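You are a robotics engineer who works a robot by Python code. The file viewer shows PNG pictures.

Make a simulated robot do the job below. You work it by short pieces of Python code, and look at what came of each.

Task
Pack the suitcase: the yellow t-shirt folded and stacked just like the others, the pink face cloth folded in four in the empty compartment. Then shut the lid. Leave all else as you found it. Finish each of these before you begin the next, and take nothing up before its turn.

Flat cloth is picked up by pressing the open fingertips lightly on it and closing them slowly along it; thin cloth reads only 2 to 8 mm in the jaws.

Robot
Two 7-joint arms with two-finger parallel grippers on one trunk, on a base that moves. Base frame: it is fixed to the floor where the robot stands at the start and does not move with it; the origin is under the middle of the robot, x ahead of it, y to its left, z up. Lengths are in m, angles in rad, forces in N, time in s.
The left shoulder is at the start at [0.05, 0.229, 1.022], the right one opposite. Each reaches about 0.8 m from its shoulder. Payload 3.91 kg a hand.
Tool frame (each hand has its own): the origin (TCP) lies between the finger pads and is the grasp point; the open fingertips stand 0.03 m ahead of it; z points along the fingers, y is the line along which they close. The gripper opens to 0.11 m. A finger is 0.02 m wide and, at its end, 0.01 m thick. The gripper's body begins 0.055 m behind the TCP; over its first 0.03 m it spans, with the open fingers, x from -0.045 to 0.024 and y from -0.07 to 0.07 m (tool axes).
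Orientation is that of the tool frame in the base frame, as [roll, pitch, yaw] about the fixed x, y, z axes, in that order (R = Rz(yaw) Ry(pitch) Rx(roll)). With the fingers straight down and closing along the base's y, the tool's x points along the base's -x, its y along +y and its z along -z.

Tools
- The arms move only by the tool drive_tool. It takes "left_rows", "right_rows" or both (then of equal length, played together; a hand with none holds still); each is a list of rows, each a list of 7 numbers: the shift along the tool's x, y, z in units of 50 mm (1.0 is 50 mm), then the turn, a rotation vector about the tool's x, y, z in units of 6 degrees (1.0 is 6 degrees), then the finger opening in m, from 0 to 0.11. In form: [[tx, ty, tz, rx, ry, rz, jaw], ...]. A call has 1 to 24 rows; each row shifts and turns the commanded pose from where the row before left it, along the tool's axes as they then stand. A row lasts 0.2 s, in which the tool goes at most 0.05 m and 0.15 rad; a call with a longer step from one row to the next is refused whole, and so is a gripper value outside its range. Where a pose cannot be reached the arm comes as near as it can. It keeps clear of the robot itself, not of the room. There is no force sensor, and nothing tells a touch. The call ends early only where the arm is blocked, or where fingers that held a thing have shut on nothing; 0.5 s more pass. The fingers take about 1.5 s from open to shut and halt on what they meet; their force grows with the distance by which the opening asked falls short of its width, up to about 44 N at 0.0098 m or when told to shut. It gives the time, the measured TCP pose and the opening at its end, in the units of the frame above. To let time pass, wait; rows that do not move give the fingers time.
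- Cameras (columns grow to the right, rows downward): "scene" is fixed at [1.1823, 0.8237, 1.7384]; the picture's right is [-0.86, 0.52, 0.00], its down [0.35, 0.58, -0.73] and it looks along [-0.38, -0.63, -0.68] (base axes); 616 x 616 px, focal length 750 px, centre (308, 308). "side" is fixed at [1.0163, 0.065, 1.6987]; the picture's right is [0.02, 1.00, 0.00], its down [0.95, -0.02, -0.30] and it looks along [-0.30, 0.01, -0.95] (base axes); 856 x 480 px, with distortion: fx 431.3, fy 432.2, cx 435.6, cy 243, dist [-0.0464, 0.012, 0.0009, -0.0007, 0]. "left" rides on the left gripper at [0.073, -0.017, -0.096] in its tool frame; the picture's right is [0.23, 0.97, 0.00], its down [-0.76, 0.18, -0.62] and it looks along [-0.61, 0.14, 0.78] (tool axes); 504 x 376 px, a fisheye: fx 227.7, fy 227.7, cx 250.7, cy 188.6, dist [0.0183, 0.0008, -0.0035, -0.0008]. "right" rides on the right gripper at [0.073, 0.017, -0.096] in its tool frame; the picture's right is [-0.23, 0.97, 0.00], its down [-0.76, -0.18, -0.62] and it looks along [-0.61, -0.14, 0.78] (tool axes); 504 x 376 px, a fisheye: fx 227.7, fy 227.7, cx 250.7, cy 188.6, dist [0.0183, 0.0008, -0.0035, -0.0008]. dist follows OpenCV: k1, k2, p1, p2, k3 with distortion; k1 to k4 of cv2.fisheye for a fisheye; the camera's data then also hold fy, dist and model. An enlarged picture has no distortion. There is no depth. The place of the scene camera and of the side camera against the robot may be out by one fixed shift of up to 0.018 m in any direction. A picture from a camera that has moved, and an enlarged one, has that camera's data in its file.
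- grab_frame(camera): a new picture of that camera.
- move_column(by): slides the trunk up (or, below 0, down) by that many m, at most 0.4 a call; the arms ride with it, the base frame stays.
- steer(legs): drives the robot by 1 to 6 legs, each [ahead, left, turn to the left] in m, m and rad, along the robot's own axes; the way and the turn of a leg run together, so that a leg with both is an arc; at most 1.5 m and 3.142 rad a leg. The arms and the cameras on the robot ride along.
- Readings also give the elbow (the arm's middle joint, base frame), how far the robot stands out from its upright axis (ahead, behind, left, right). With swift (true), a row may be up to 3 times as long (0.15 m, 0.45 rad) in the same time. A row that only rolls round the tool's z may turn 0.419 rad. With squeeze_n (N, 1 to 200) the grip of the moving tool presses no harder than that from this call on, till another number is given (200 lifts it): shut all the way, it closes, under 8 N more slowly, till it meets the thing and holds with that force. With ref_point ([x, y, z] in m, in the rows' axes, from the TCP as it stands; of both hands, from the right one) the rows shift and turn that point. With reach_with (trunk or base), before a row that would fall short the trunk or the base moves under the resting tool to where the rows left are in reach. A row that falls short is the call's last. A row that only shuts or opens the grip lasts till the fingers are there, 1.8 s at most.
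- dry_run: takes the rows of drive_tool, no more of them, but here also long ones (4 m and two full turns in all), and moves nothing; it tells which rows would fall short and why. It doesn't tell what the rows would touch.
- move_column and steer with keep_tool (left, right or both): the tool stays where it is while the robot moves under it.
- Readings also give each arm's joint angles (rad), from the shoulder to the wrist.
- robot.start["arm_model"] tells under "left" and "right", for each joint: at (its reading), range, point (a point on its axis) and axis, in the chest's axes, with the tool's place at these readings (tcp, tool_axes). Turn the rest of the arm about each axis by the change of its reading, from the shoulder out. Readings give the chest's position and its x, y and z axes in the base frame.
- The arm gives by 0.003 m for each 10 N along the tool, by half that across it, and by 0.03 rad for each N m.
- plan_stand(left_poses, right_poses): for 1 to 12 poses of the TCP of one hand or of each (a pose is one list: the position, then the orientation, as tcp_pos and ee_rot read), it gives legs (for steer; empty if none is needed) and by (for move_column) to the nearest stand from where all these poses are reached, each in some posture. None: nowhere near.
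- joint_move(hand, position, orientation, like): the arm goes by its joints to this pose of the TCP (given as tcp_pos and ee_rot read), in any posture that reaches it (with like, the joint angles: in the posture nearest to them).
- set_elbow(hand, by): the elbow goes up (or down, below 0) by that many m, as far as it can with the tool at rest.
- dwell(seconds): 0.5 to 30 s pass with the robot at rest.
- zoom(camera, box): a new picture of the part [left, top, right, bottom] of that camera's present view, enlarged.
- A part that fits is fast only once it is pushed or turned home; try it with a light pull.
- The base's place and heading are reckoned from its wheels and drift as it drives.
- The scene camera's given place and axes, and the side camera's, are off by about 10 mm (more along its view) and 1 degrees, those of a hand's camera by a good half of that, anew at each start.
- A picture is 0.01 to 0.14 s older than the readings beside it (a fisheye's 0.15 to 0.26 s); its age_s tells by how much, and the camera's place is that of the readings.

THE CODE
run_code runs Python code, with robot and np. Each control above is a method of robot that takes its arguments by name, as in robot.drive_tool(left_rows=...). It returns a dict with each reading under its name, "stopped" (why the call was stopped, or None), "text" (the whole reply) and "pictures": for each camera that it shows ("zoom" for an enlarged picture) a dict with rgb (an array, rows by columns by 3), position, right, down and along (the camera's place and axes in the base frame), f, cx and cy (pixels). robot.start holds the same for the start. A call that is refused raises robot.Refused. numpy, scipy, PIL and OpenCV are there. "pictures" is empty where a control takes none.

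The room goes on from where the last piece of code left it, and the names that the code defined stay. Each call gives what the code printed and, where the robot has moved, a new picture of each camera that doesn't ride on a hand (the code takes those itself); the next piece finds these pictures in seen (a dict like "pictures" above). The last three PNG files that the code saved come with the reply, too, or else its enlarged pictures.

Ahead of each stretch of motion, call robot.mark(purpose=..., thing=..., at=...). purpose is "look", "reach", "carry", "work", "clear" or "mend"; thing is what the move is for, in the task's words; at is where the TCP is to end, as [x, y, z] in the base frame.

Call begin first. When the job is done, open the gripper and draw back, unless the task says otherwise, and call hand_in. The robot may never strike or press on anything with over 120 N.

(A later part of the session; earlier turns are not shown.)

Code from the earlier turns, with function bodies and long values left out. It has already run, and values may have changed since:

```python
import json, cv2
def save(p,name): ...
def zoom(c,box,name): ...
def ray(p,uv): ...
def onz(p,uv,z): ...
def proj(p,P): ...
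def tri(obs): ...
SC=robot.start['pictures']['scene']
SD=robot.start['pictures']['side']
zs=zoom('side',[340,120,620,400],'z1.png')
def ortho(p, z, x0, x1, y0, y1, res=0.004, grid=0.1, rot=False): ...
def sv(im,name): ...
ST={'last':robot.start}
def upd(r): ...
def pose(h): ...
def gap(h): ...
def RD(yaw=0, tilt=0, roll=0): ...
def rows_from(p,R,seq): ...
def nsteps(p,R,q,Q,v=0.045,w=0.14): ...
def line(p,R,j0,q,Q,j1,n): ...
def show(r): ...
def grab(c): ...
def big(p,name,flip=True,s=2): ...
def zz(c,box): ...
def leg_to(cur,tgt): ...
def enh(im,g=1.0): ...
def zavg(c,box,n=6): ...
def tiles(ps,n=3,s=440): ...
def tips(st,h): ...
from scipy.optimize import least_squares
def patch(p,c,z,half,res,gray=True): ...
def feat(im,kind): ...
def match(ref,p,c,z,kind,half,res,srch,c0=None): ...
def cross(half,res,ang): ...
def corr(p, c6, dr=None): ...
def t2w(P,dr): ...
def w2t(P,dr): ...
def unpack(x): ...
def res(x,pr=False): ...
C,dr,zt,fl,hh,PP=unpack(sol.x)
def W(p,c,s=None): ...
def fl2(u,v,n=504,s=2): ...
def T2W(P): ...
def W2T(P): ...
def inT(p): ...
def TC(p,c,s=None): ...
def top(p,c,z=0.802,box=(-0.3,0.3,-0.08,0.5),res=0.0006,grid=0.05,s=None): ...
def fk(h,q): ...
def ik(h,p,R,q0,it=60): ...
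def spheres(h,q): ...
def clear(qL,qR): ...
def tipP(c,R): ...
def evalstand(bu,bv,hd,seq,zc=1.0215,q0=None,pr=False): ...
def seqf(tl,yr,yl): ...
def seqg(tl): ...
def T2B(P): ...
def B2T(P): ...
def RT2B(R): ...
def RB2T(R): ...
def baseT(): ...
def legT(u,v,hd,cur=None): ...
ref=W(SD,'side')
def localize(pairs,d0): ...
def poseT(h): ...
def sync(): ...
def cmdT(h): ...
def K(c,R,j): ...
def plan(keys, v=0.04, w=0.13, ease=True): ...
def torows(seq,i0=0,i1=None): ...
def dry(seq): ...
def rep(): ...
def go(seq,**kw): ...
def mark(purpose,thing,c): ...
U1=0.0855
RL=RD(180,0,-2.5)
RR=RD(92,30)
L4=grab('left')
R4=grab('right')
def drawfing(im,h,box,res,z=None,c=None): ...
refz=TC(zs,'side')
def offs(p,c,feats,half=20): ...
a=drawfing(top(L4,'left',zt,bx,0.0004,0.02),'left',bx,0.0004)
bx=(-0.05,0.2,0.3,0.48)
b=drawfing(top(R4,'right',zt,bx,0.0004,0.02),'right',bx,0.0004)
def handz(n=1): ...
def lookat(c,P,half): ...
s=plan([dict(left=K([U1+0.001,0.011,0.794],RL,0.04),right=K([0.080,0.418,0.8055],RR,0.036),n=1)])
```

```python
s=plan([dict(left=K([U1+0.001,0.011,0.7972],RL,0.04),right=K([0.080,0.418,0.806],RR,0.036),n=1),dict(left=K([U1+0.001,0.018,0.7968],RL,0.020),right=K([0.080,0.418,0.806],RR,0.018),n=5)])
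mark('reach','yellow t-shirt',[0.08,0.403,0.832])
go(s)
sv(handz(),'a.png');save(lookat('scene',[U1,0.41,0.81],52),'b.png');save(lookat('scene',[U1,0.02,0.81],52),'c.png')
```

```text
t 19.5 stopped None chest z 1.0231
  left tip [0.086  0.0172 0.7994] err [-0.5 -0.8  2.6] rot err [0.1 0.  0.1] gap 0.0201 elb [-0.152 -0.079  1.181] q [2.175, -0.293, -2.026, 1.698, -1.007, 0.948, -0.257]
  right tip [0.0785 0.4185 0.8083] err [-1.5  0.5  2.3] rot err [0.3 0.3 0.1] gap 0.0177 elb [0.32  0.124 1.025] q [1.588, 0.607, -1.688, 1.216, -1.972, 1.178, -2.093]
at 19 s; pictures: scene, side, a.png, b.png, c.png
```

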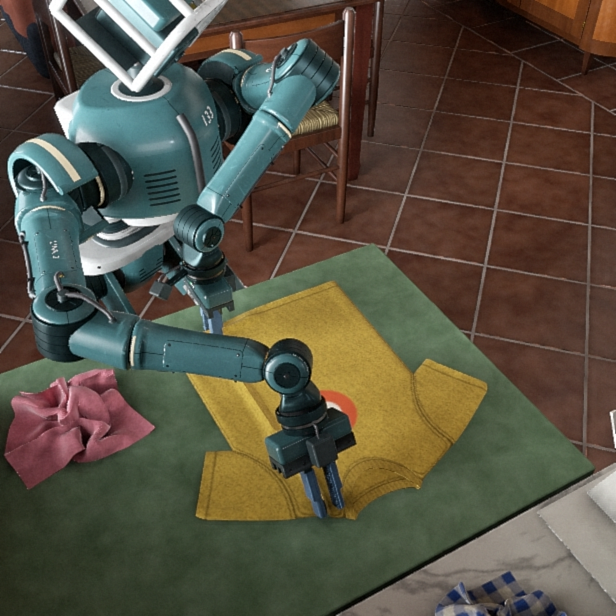

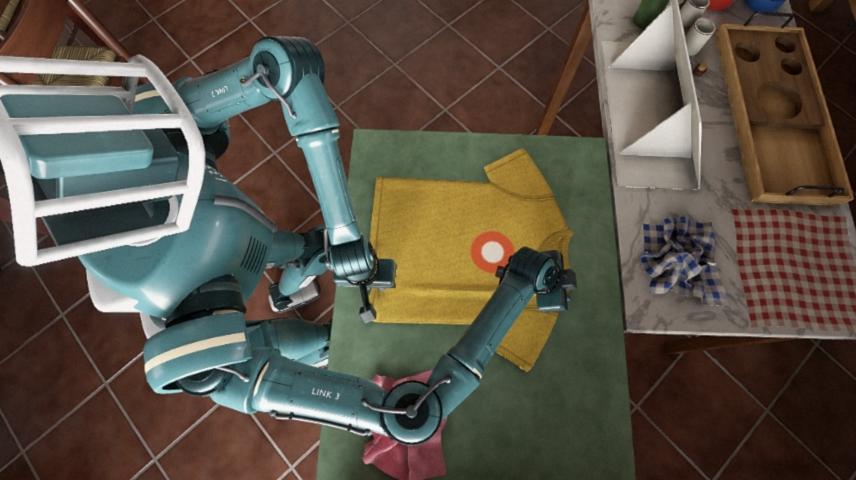

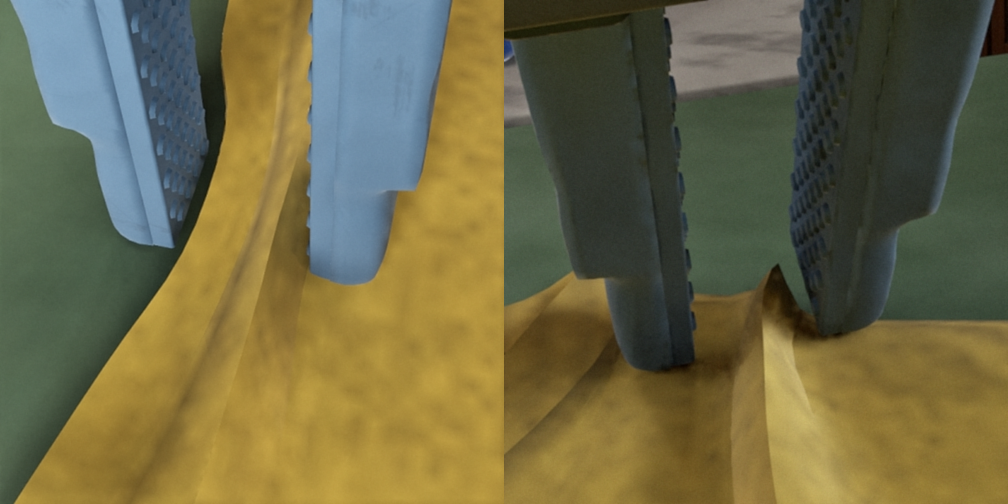

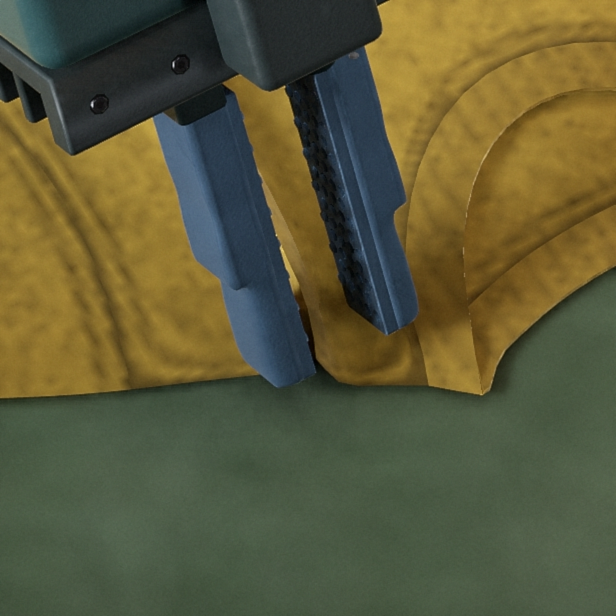

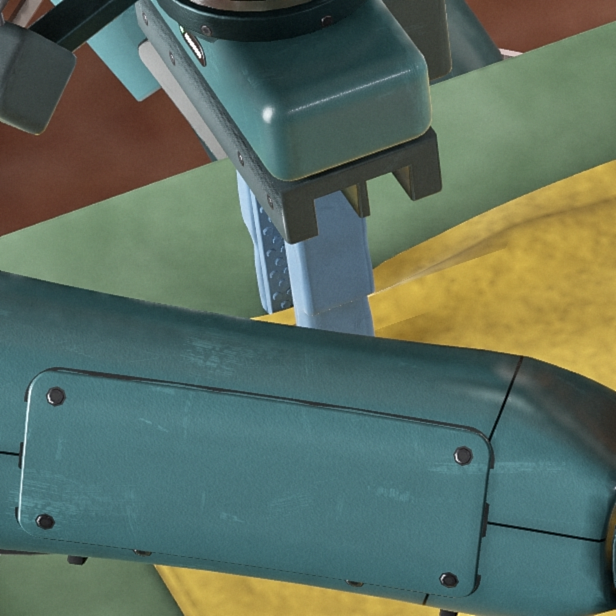

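```python
s=plan([dict(left=K([U1+0.001,0.025,0.7972],RL,0.0),right=K([0.080,0.418,0.8065],RR,0.0),n=4)])
go(s)
sv(handz(),'a.png');save(lookat('scene',[U1,0.41,0.81],52),'b.png')
```

```text
t 20.5 stopped None chest z 1.0231
  left tip [0.0864 0.0244 0.7997] err [-0.1 -0.6  2.5] rot err [0.1 0.1 0.2] gap 0.0063 elb [-0.152 -0.077  1.178] q [2.162, -0.295, -2.028, 1.667, -1.002, 0.963, -0.278]
  right tip [0.0786 0.4183 0.8083] err [-1.4  0.3  1.8] rot err [0.3 0.1 0.1] gap 0.0045 elb [0.319 0.124 1.025] q [1.588, 0.607, -1.688, 1.22, -1.974, 1.18, -2.091]
at 21 s; pictures: scene, side, a.png, b.png
```

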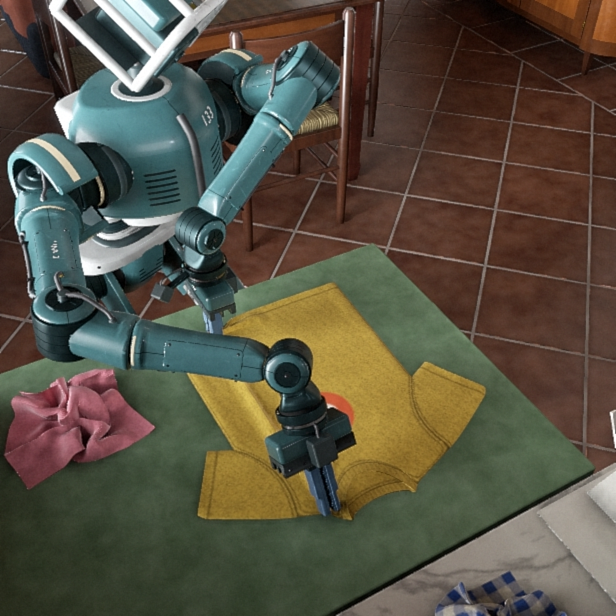

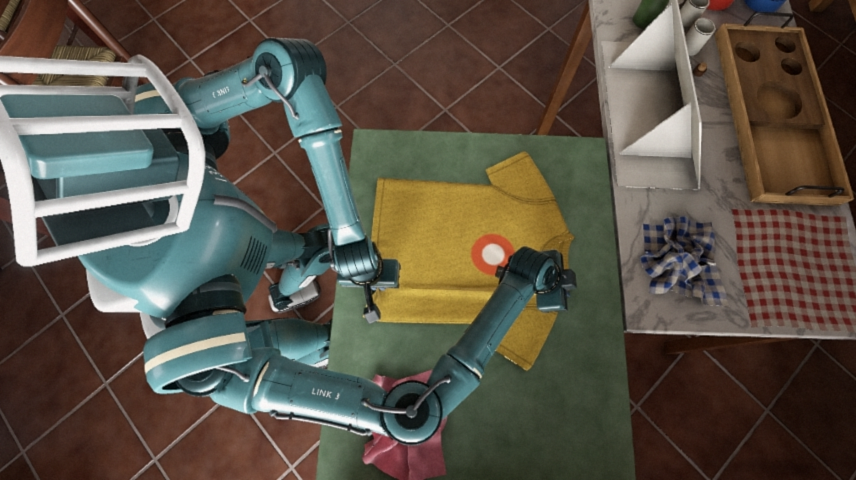

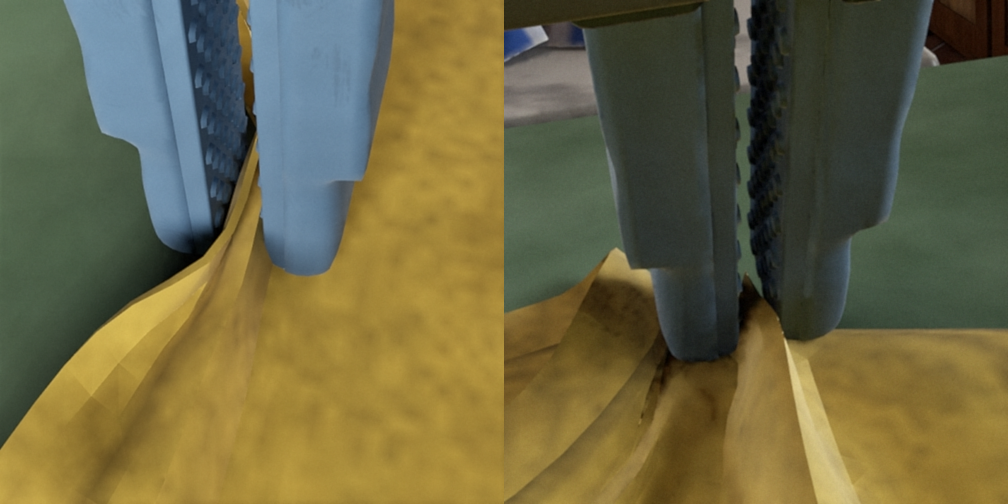

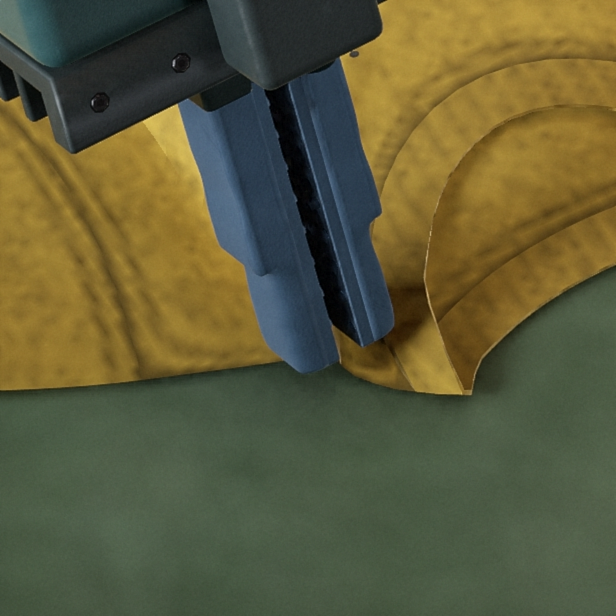

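```python
s=plan([dict(left=K([U1-0.003,0.025,0.815],RL,0.0),right=K([0.076,0.418,0.823],RR,0.0),n=2),dict(left=K([-0.05,0.024,0.985],RL,0.0),right=K([-0.056,0.419,0.992],RD(97,33),0.0),v=0.025)])
dry(s)
mark('work','yellow t-shirt',[-0.056,0.403,1.017])
go(s)
big(grab('left'),'a.png');big(grab('right'),'b.png');save(zz('scene',[170,220,500,550]),'c.png')
```

```text
dry 11 rows: every row is in reach
t 23.2 stopped None chest z 1.0223
  left tip [-0.0503  0.0237  0.9858] err [-0.3 -0.3  0.8] rot err [0.2 0.2 0.1] gap 0.0039 elb [-0.286 -0.168  1.244] q [2.4, 0.229, -1.869, 1.761, -0.824, 1.37, -0.597]
  right tip [-0.0569  0.4196  0.9929] err [-0.9  0.6  0.9] rot err [ 0.  -0.1 -0.2] gap 0.0045 elb [0.17  0.102 1.105] q [1.841, 0.112, -1.574, 0.62, -1.833, 1.386, -2.381]
at 24 s; pictures: scene, side, a.png, b.png, c.png
```

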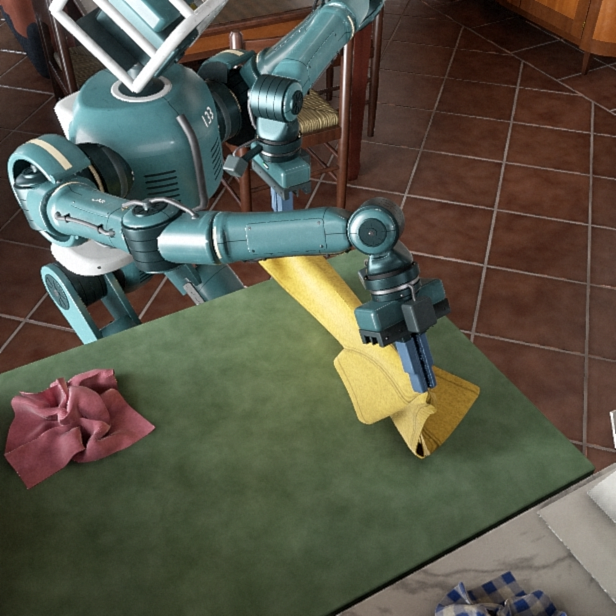

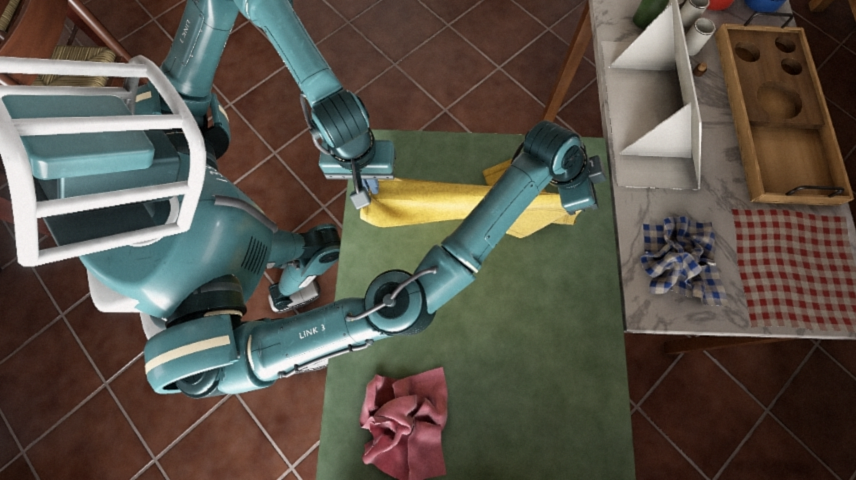

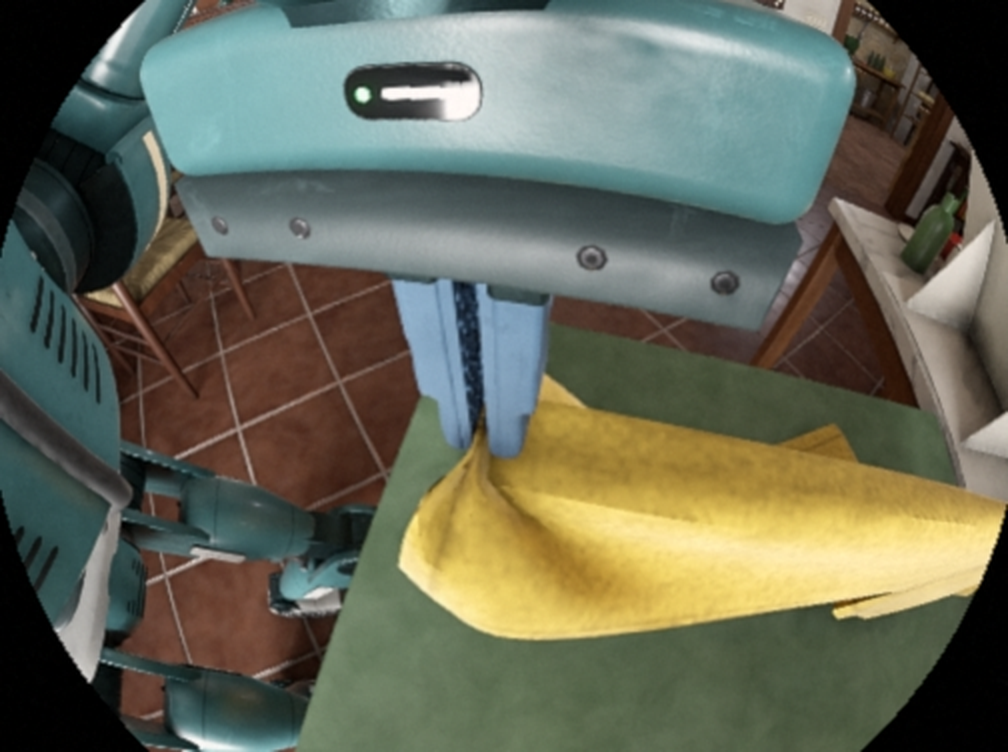

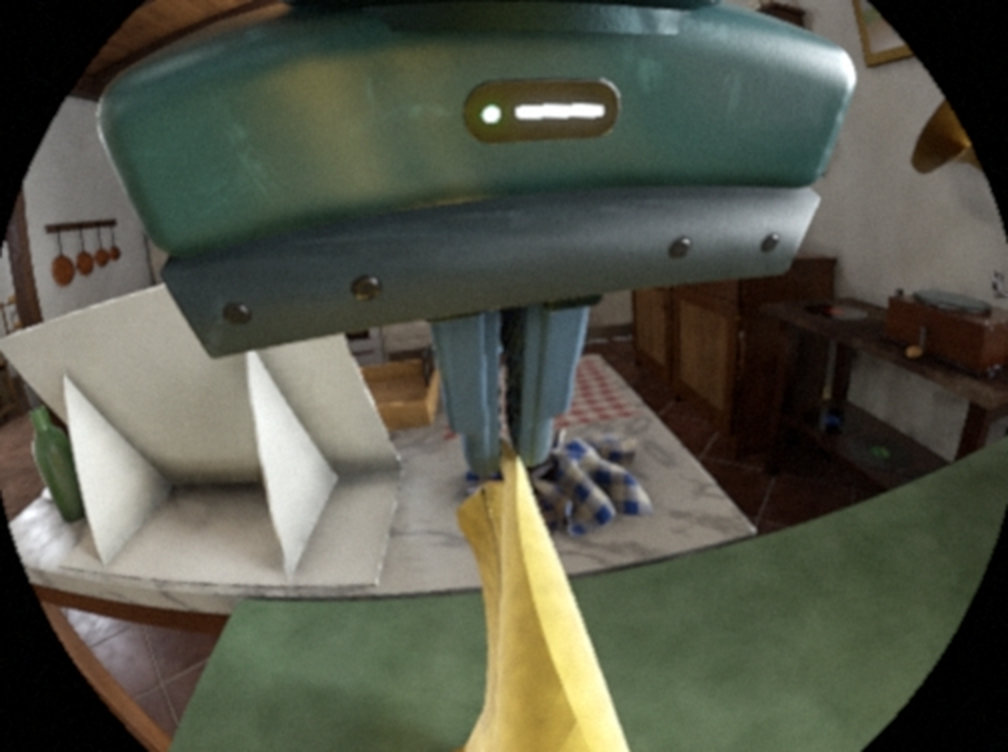

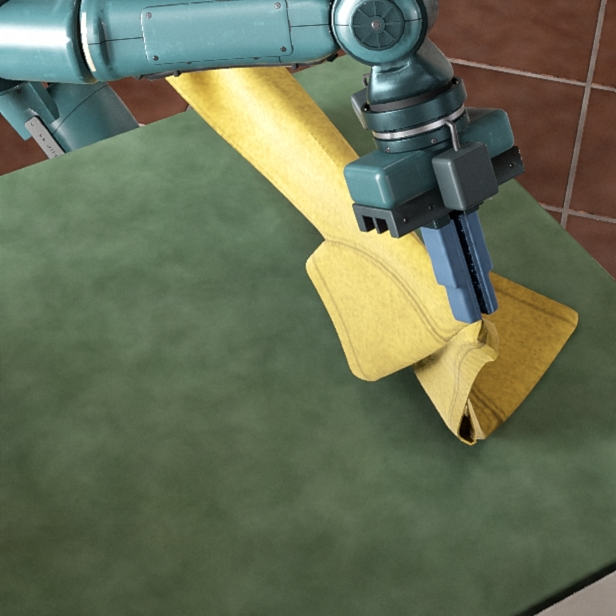

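```python
L5=grab('left');a=zz('left',[190,20,340,190]);big(a,'a.png')
b=zz('side',[340,150,600,260]);save(b,'b.png')
c=zz('scene',[240,230,500,490]);save(c,'c.png')
ZA,ZB,ZC=a,b,c
```

```text
at 24 s; pictures: a.png, b.png, c.png
```

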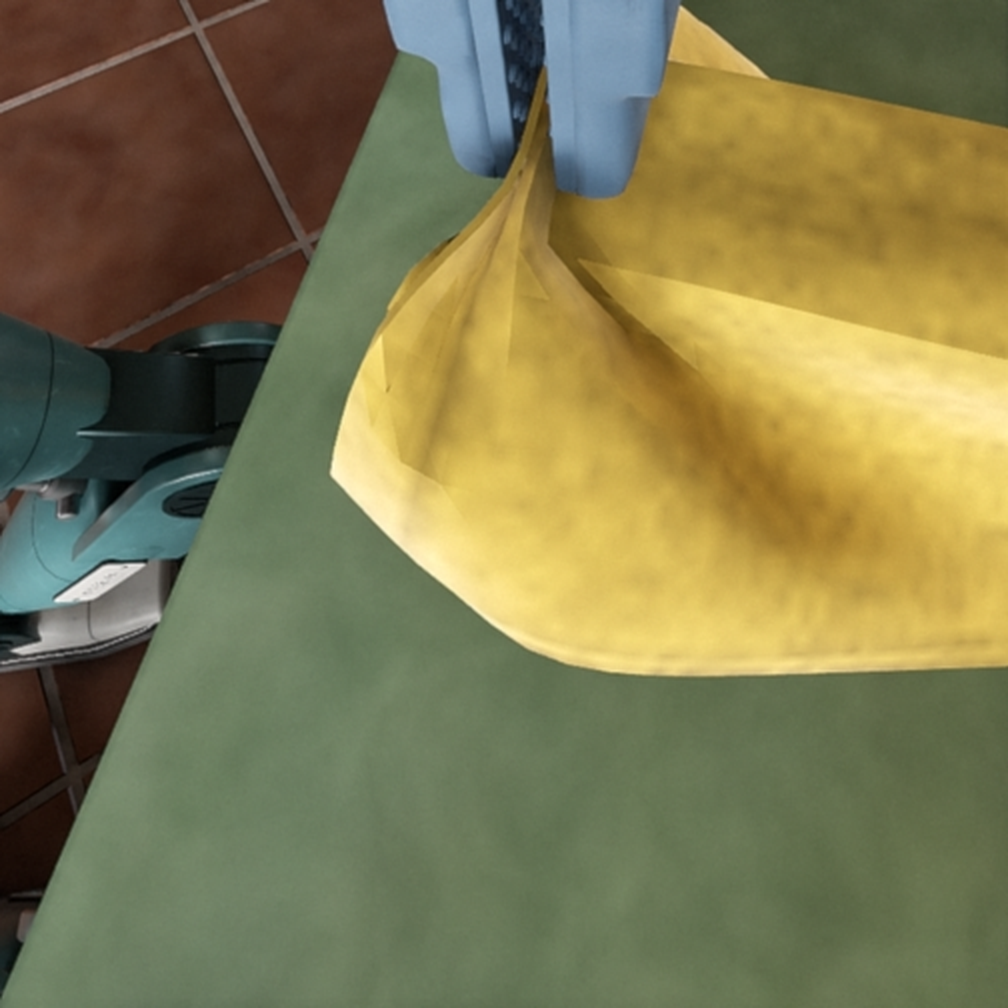

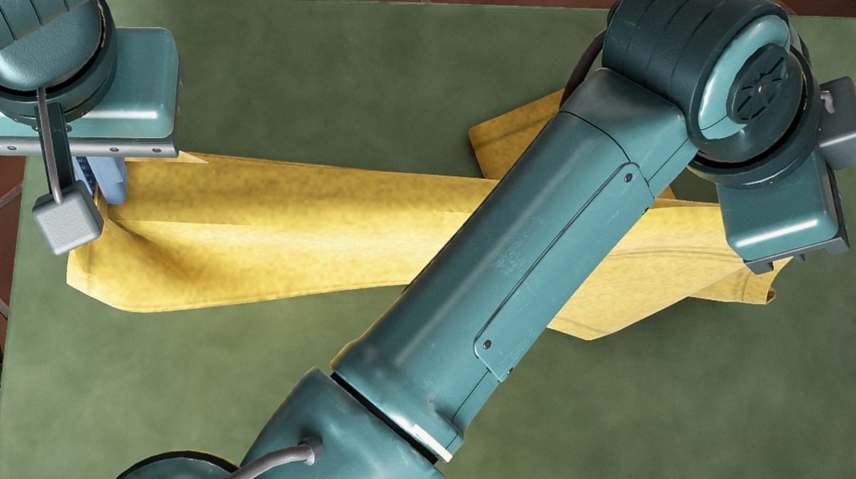

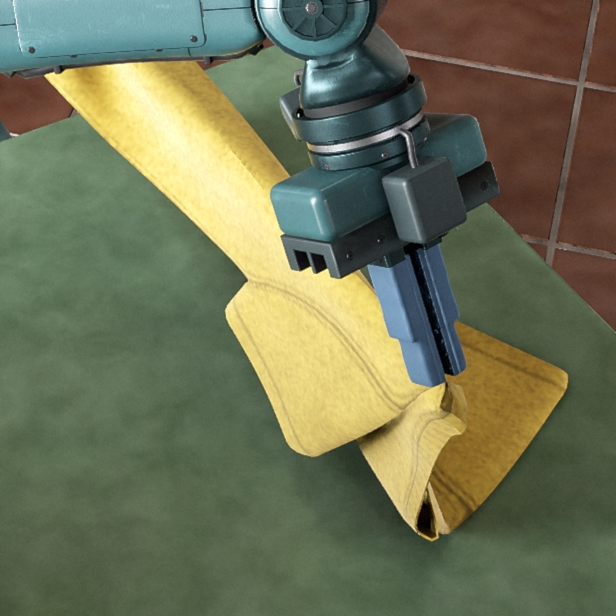

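```python
za,zb,zc=TC(ZA,'left'),TC(ZB,'side'),TC(ZC,'scene')
print('hem corner',tri([(za,fl2(331,472)),(zb,(66,283))]))
print('bulge',tri([(za,fl2(570,665)),(zb,(125,311))]),tri([(zc,(46,74)),(zb,(125,311))]))
print('sleeve tip',tri([(zc,(305,456)),(zb,(588,339))]))
print('collar',tri([(zc,(436,539)),(zb,(770,303))]))
for tl in(20,30,40):
    s=plan([dict(left=K([-0.02,0.024,0.91],RD(180,tl,-2.5),0),right=K([-0.026,0.419,0.917],RD(97,33),0)),dict(left=K([0.05,0.024,0.85],RD(180,tl,-2.5),0),right=K([0.044,0.419,0.857],RD(95,30),0)),dict(left=K([0.115,0.024,0.815],RD(180,tl/2,-2.5),0),right=K([0.109,0.419,0.82],RD(92,30),0))])
    dry(s)
    b=baseT();print(evalstand(b[0],b[1],b[2],[((a[0],a[1]),(c[0],c[1])) for a,c in zip(s['left'],s['right'])]))
```

```text
hem corner (array([-0.0021,  0.0049,  0.9647]), [0.0001, 0.0001])
bulge (array([0.0133, 0.0409, 0.9678]), [0.0017, 0.0017]) (array([0.001 , 0.0351, 0.9383]), [0.0024, 0.0024])
sleeve tip (array([-0.0352,  0.322 ,  0.8189]), [0.0028, 0.0028])
collar (array([-0.0531,  0.432 ,  0.8526]), [0.0035, 0.0035])
dry 8 rows: every row is in reach
(np.float64(0.012212440219736073), np.float64(0.04967050853490575), np.float64(0.06571687356414926), np.float64(0.7611299495319173))
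dry 11 rows: left hand would fall short: row 11 (row 11: joint 2 at its end (1 is at the shoulder); short by 0.024 m and 0.087 rad; no clear posture reaches the last pose from here; it does with the base -0.071 m ahead and -0.071 to the left; it does with the tool turned by [0.175, -0.192, -0.052] rad about the base axes; with reach_with the robot looks for a place from which the rows are in reach)
(np.float64(0.029909108435829203), np.float64(0.026737056880215562), np.float64(0.05385574828807463), np.float64(0.7128127146124686))
dry 12 rows: left hand would fall short: row 8, 9 (row 8: joint 2, 6 at its end (1 is at the shoulder); short by 0.007 m and 0.0 rad; no clear posture reaches the last pose from here; it does with the base -0.071 m ahead and -0.071 to the left; it does with the tool turned by [0.332, -0.384, -0.14] rad about the base axes; with reach_with the robot looks for a place from which the rows are in reach)
(np.float64(0.06754036300140226), np.float64(0.0074642176842527885), np.float64(0.05316529475185025), np.float64(0.6998739551515007))
at 24 s; pictures: scene, side
```

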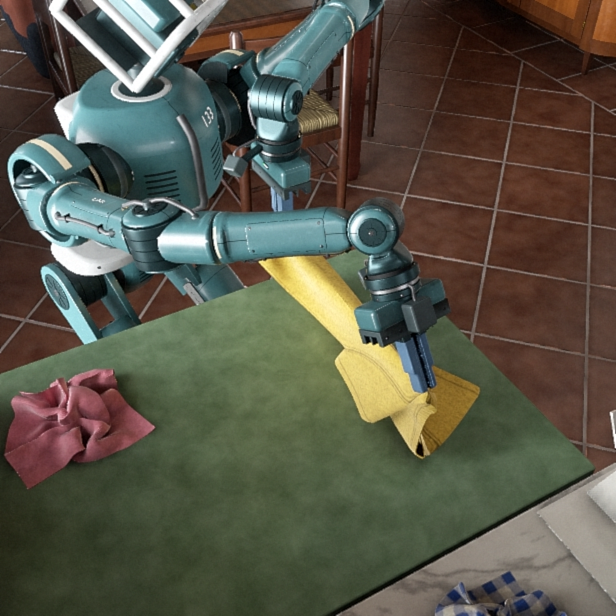

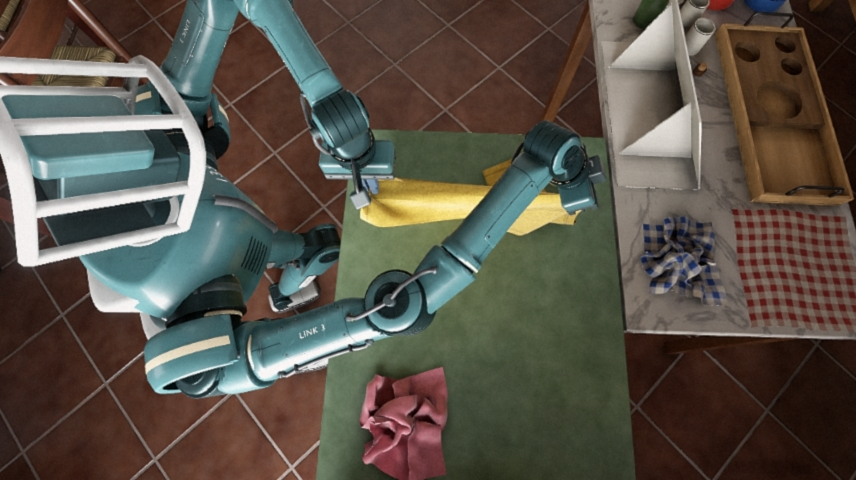

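```python
b=baseT()
def mk(tl,yl,u0):
    return plan([dict(left=K([u0,0.024,0.985],RD(yl,tl*0.8,-2.5),0),right=K([u0-0.006,0.419,0.992],RD(108,48),0)),
      dict(left=K([u0+0.08,0.024,0.875],RD(yl,tl,-2.5),0),right=K([u0+0.074,0.419,0.882],RD(100,35),0),v=0.025),
      dict(left=K([u0+0.13,0.024,0.84],RD(yl,tl*0.7,-2.5),0),right=K([u0+0.124,0.419,0.847],RD(96,32),0),v=0.025)])
for tl,yl,u0 in[(45,180,-0.1),(55,180,-0.1),(50,165,-0.1),(60,165,-0.1),(60,150,-0.1),(55,180,-0.13),(65,165,-0.13)]:
    s=mk(tl,yl,u0);print(tl,yl,u0,np.array(evalstand(b[0],b[1],b[2],[((a[0],a[1]),(c[0],c[1])) for a,c in zip(s['left'],s['right'])])));dry(s)
```

```text
45 180 -0.1 [0.0042 0.0093 0.0504 0.7143]
dry 14 rows: every row is in reach
55 180 -0.1 [0.0502 0.0093 0.0452 0.7011]
dry 15 rows: left hand would fall short: row 11, 12 (row 11: the arm would meet the robot's body; short by 0.007 m and 0.017 rad; no clear posture reaches the last pose from here; it does with the base -0.1 m ahead and 0.0 to the left; it does with the tool turned by [0.209, 0.0, -0.157] rad about the base axes; with reach_with the robot looks for a place from which the rows are in reach)
50 165 -0.1 [0.0054 0.0088 0.0297 0.7011]
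dry 15 rows: every row is in reach
60 165 -0.1 [0.0506 0.0115 0.0239 0.6915]
dry 16 rows: left hand would fall short: row 12, 13 (row 12: the arm would meet the robot's body; short by 0.007 m and 0.017 rad; no clear posture reaches the last pose from here; it does with the base -0.1 m ahead and 0.0 to the left; it does with the tool turned by [0.192, -0.052, -0.175] rad about the base axes; with reach_with the robot looks for a place from which the rows are in reach)
60 150 -0.1 [0.0199 0.0136 0.0035 0.6841]
dry 17 rows: every row is in reach
55 180 -0.13 [0.0116 0.0014 0.0535 0.6694]
dry 15 rows: every row is in reach
65 165 -0.13 [0.0399 0.0078 0.0235 0.6599]
dry 17 rows: left hand would fall short: row 14 (row 14: the arm would meet the robot's body; short by 0.024 m and 0.035 rad; another posture of the arm reaches the last pose; with reach_with the robot looks for a place from which the rows are in reach)
at 24 s; pictures: scene, side
```

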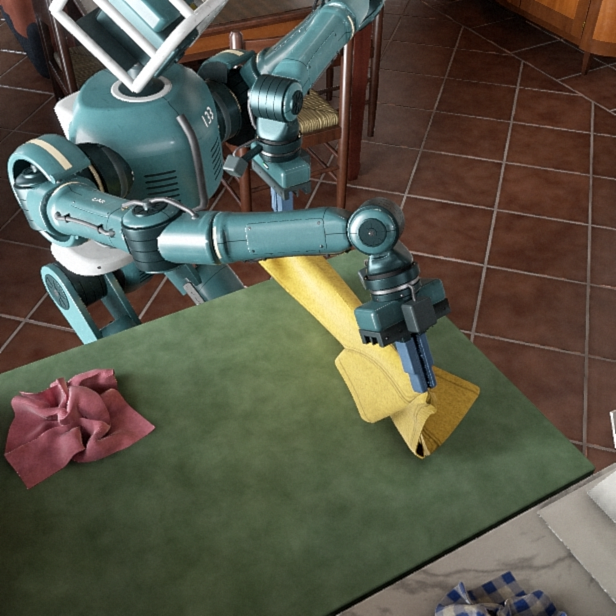

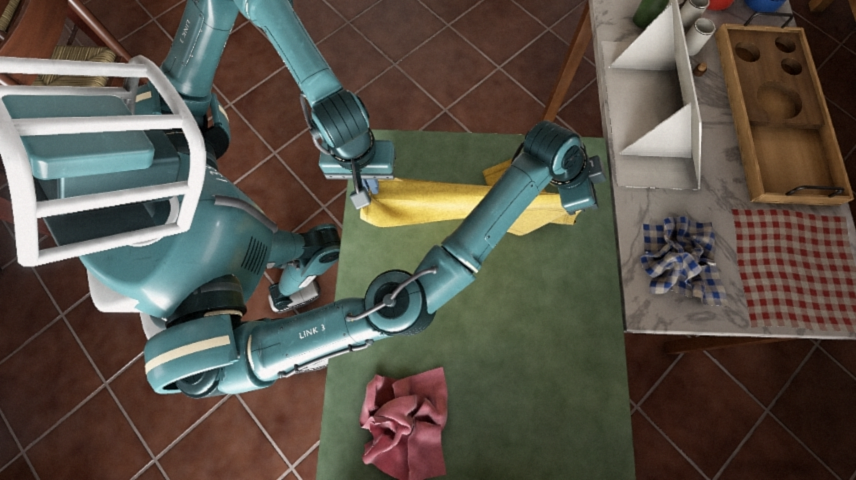

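```python
s=plan([dict(left=K([-0.035,0.024,0.945],RD(178,15,-2.5),0),right=K([-0.041,0.419,0.952],RD(97,33),0),v=0.02),
        dict(left=K([-0.008,0.024,0.872],RD(174,46,-2.5),0),right=K([-0.005,0.419,0.885],RD(96,31),0),v=0.02)])
ev=evalstand(b[0],b[1],b[2],[((a[0],a[1]),(c[0],c[1])) for a,c in zip(s['left'],s['right'])],pr=True)
rows,_=torows(s);d=robot.dry_run(**rows);print(d['text'])
if d['text'].startswith('every') and ev[1]>0.02:
    mark('work','yellow t-shirt',[-0.005,0.404,0.91])
    go(s)
    big(grab('left'),'a.png');save(zz('side',[340,150,600,296]),'b.png');save(zz('scene',[200,240,500,540]),'c.png')
```

```text
[0.     0.0794 0.1098 0.7022] [ 2.41  0.15 -1.89  1.75 -0.85  1.38 -0.57] [ 1.82  0.16 -1.58  0.7  -1.84  1.37 -2.34]
[0.     0.0733 0.0991 0.7644] [ 2.41  0.07 -1.91  1.74 -0.88  1.4  -0.55] [ 1.8   0.2  -1.59  0.76 -1.85  1.36 -2.31]
[0.     0.0691 0.0878 0.8183] [ 2.42 -0.01 -1.93  1.73 -0.9   1.41 -0.52] [ 1.79  0.23 -1.6   0.82 -1.86  1.34 -2.29]
[0.     0.0669 0.0748 0.8624] [ 2.43 -0.11 -1.95  1.71 -0.92  1.43 -0.49] [ 1.77  0.26 -1.6   0.86 -1.87  1.33 -2.26]
[0.     0.0603 0.0622 0.9012] [ 2.43 -0.21 -1.98  1.68 -0.95  1.46 -0.47] [ 1.75  0.29 -1.61  0.9  -1.88  1.32 -2.25]
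[0.     0.0352 0.0498 0.9355] [ 2.43 -0.32 -2.    1.65 -0.96  1.5  -0.44] [ 1.73  0.32 -1.62  0.94 -1.88  1.31 -2.23]
[0.0017 0.0147 0.0598 0.9657] [ 2.29 -0.37 -1.95  1.6  -1.11  1.65 -0.36] [ 1.71  0.34 -1.62  0.97 -1.89  1.3  -2.22]
[0.0099 0.0038 0.0819 0.9922] [ 1.99 -0.37 -1.83  1.55 -1.37  1.95 -0.26] [ 1.69  0.37 -1.63  0.99 -1.89  1.28 -2.2 ]
every row is in reach
at 24 s; pictures: scene, side
```

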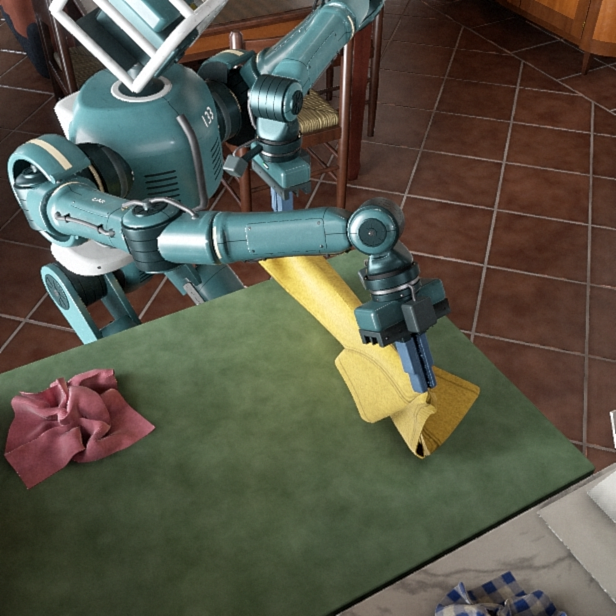

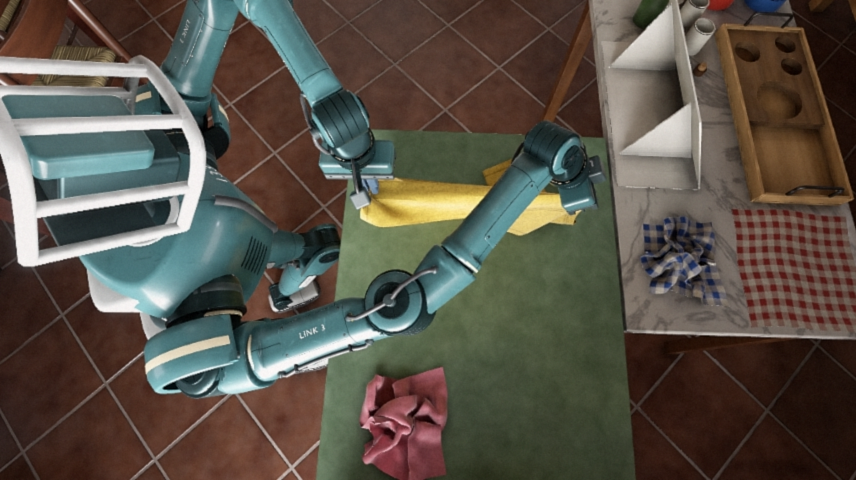

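```python
def check(s,minc=0.02,pr=False):
    b=baseT();n=len(next(iter(s.values())))
    Ls=s.get('left',[cmdT('left')]*n);Rs=s.get('right',[cmdT('right')]*n)
    ev=evalstand(b[0],b[1],b[2],[((a[0],a[1]),(c[0],c[1])) for a,c in zip(Ls,Rs)],zc=ST['last']['chest position'][2],pr=pr)
    st=int(np.ceil(n/24));rows,_=torows({h:x[::-1][::st][::-1] for h,x in s.items()});d=robot.dry_run(**rows)
    print(n,'rows; model err/arm clear/body clear/q4',np.array(ev),d['text'])
    return d['text'].startswith('every') and ev[1]>minc
s=plan([dict(left=K([-0.048,0.024,0.945],RD(178,15,-2.5),0),right=K([-0.035,0.419,0.952],RD(97,33),0),v=0.02),
        dict(left=K([-0.04,0.026,0.868],RD(174,45,-2.5),0),right=K([0.012,0.417,0.885],RD(94,31),0),v=0.02)])
if check(s,pr=True):
    mark('work','yellow t-shirt',[0.012,0.402,0.91])
    go(s)
    big(grab('left'),'a.png');save(zz('side',[340,150,600,296]),'b.png');save(zz('scene',[200,240,500,540]),'c.png')
```

```text
[0.     0.0858 0.1117 0.7163] [ 2.41  0.16 -1.9   1.76 -0.86  1.38 -0.58] [ 1.82  0.17 -1.58  0.72 -1.84  1.37 -2.34]
[0.     0.0862 0.103  0.7872] [ 2.41  0.1  -1.92  1.76 -0.89  1.39 -0.56] [ 1.8   0.21 -1.59  0.79 -1.85  1.36 -2.31]
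[0.     0.0878 0.0933 0.8485] [ 2.42  0.03 -1.94  1.76 -0.91  1.41 -0.54] [ 1.79  0.25 -1.6   0.85 -1.86  1.34 -2.28]
[0.     0.0903 0.0819 0.9   ] [ 2.42 -0.06 -1.97  1.75 -0.95  1.42 -0.5 ] [ 1.77  0.29 -1.61  0.9  -1.87  1.34 -2.25]
[0.     0.0875 0.0718 0.9456] [ 2.42 -0.15 -2.    1.73 -0.97  1.44 -0.48] [ 1.75  0.33 -1.61  0.95 -1.88  1.33 -2.22]
[0.     0.0684 0.0612 0.986 ] [ 2.42 -0.25 -2.03  1.71 -1.    1.46 -0.45] [ 1.73  0.36 -1.62  0.99 -1.89  1.32 -2.2 ]
[0.     0.0528 0.0516 1.0219] [ 2.41 -0.35 -2.07  1.68 -1.02  1.49 -0.42] [ 1.72  0.39 -1.63  1.02 -1.9   1.31 -2.18]
[0.001  0.0429 0.0687 1.0537] [ 2.22 -0.37 -2.01  1.65 -1.19  1.68 -0.33] [ 1.7   0.42 -1.64  1.05 -1.91  1.3  -2.16]
8 rows; model err/arm clear/body clear/q4 [0.001  0.0429 0.0516 0.7163] every row is in reach
t 27.0 stopped None chest z 1.0224
  left tip [-0.0403  0.0267  0.8689] err [-0.3  0.7  0.9] rot err [0.1 0.4 0.1] gap 0.0039 elb [-0.126 -0.083  1.182] q [2.201, -0.368, -1.995, 1.642, -1.215, 1.709, -0.318]
  right tip [0.0113 0.4174 0.8849] err [-0.7  0.4 -0.1] rot err [ 0.3 -0.2 -0.2] gap 0.0045 elb [0.261 0.126 1.059] q [1.7, 0.417, -1.644, 1.059, -1.911, 1.297, -2.149]
at 27 s; pictures: scene, side, a.png, b.png, c.png
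```

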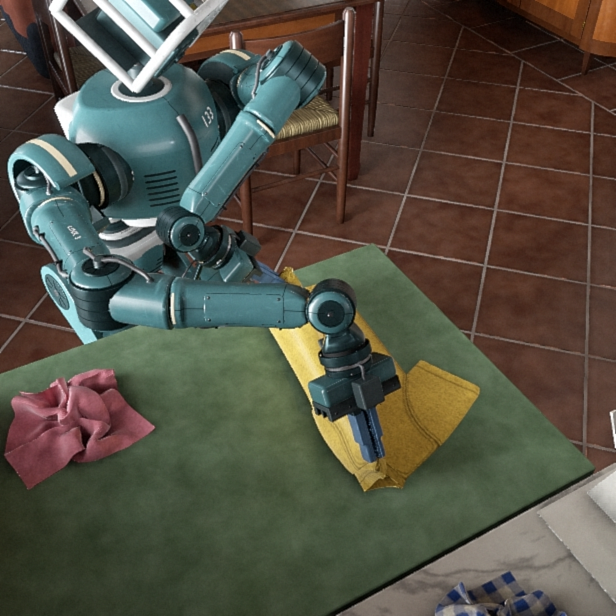

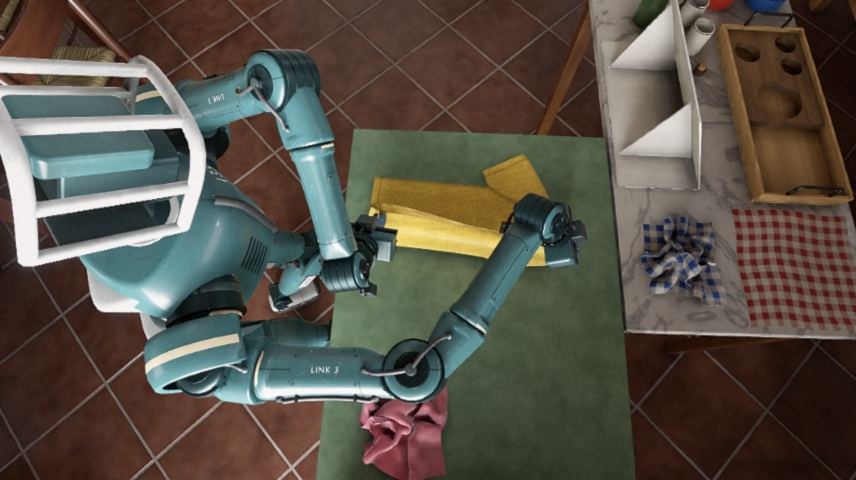

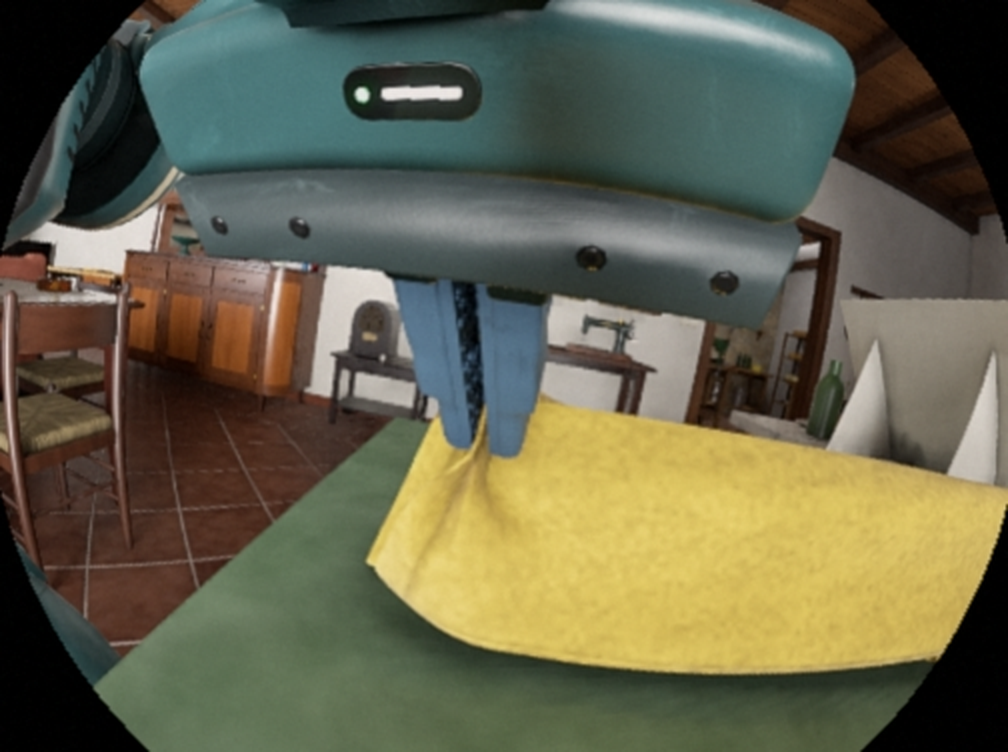

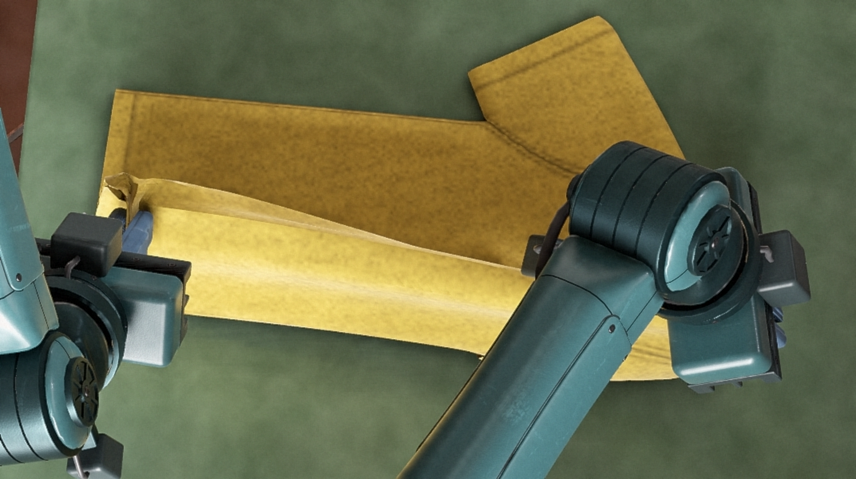

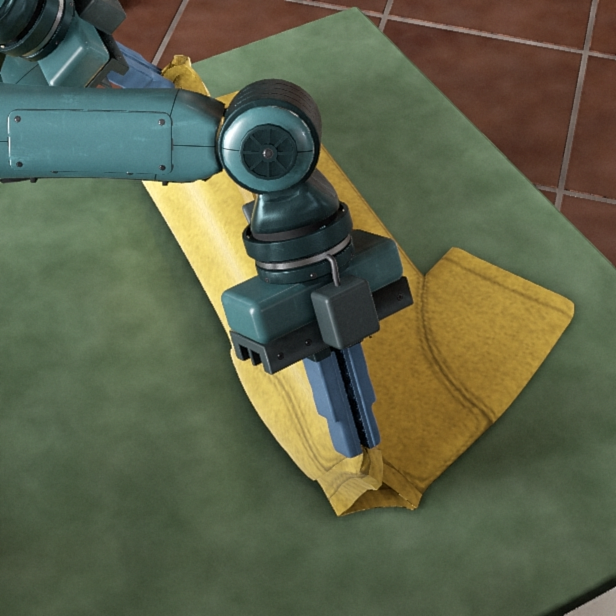

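```python
L6=grab('left');l6=TC(L6,'left');zb=TC(zz('side',[340,150,600,296]),'side')
def f2(u,v): return (503-(u-0.5)/2,375-(v-0.5)/2)
# flap edge: intersect left-camera rays with the side camera's edge line
def edgecut(pa,uva,pb,uv1,uv2):
    d=ray(pa,uva)[0];o=pa['position'];n=np.cross(ray(pb,uv1)[0],ray(pb,uv2)[0]);return o+d*((pb['position']-o)@n)/(d@n)
for uv in[(490,648),(600,667),(750,674),(900,662)]: print(edgecut(l6,f2(*uv),zb,(190,316),(470,351)))
s=plan([dict(left=K([-0.03,0.026,0.852],RD(172,47,-2.5),0),right=K([0.035,0.416,0.865],RD(93,30),0),v=0.015),
        dict(left=K([0.015,0.025,0.842],RD(172,35,-2.5),0),right=K([0.068,0.417,0.85],RD(92,30),0),v=0.015)])
if check(s,pr=True):
    mark('work','yellow t-shirt',[0.068,0.402,0.876])
    go(s)
    big(grab('left'),'a.png');save(zz('side',[340,150,600,296]),'b.png');save(zz('scene',[200,240,500,540]),'c.png')
```

```text
[-0.0017  0.0402  0.8091]
[0.0016 0.0748 0.8095]
[0.0069 0.1264 0.812 ]
[0.0141 0.1983 0.8144]
[0.0003 0.0425 0.0719 1.0765] [ 2.16 -0.37 -1.98  1.64 -1.25  1.73 -0.3 ] [ 1.69  0.44 -1.64  1.08 -1.91  1.29 -2.15]
[0.0007 0.042  0.0747 1.0964] [ 2.1  -0.37 -1.96  1.63 -1.31  1.78 -0.28] [ 1.68  0.46 -1.65  1.1  -1.91  1.29 -2.14]
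[0.001  0.0416 0.0772 1.1151] [ 2.03 -0.37 -1.93  1.63 -1.37  1.84 -0.27] [ 1.67  0.48 -1.65  1.12 -1.91  1.28 -2.14]
[0.0002 0.0402 0.0776 1.1444] [ 2.02 -0.37 -1.9   1.61 -1.36  1.81 -0.27] [ 1.67  0.51 -1.65  1.14 -1.92  1.28 -2.13]
[0.0002 0.0405 0.0786 1.1711] [ 2.   -0.37 -1.87  1.59 -1.36  1.78 -0.27] [ 1.66  0.55 -1.66  1.17 -1.92  1.27 -2.13]
[0.0002 0.0419 0.0798 1.1958] [ 1.99 -0.37 -1.85  1.58 -1.35  1.75 -0.26] [ 1.66  0.58 -1.66  1.2  -1.93  1.26 -2.12]
6 rows; model err/arm clear/body clear/q4 [0.001  0.0402 0.0719 1.0765] every row is in reach
t 29.1 stopped None chest z 1.0226
  left tip [0.0153 0.025  0.8422] err [0.3 0.  0.2] rot err [-0.1 -0.1  0.2] gap 0.0039 elb [-0.13  -0.063  1.143] q [2.035, -0.38, -1.874, 1.576, -1.306, 1.702, -0.274]
  right tip [0.0673 0.417  0.8503] err [-0.7 -0.   0.3] rot err [0.  0.2 0.3] gap 0.0045 elb [0.311 0.124 1.044] q [1.655, 0.578, -1.66, 1.197, -1.927, 1.258, -2.124]
at 29 s; pictures: scene, side, a.png, b.png, c.png
```

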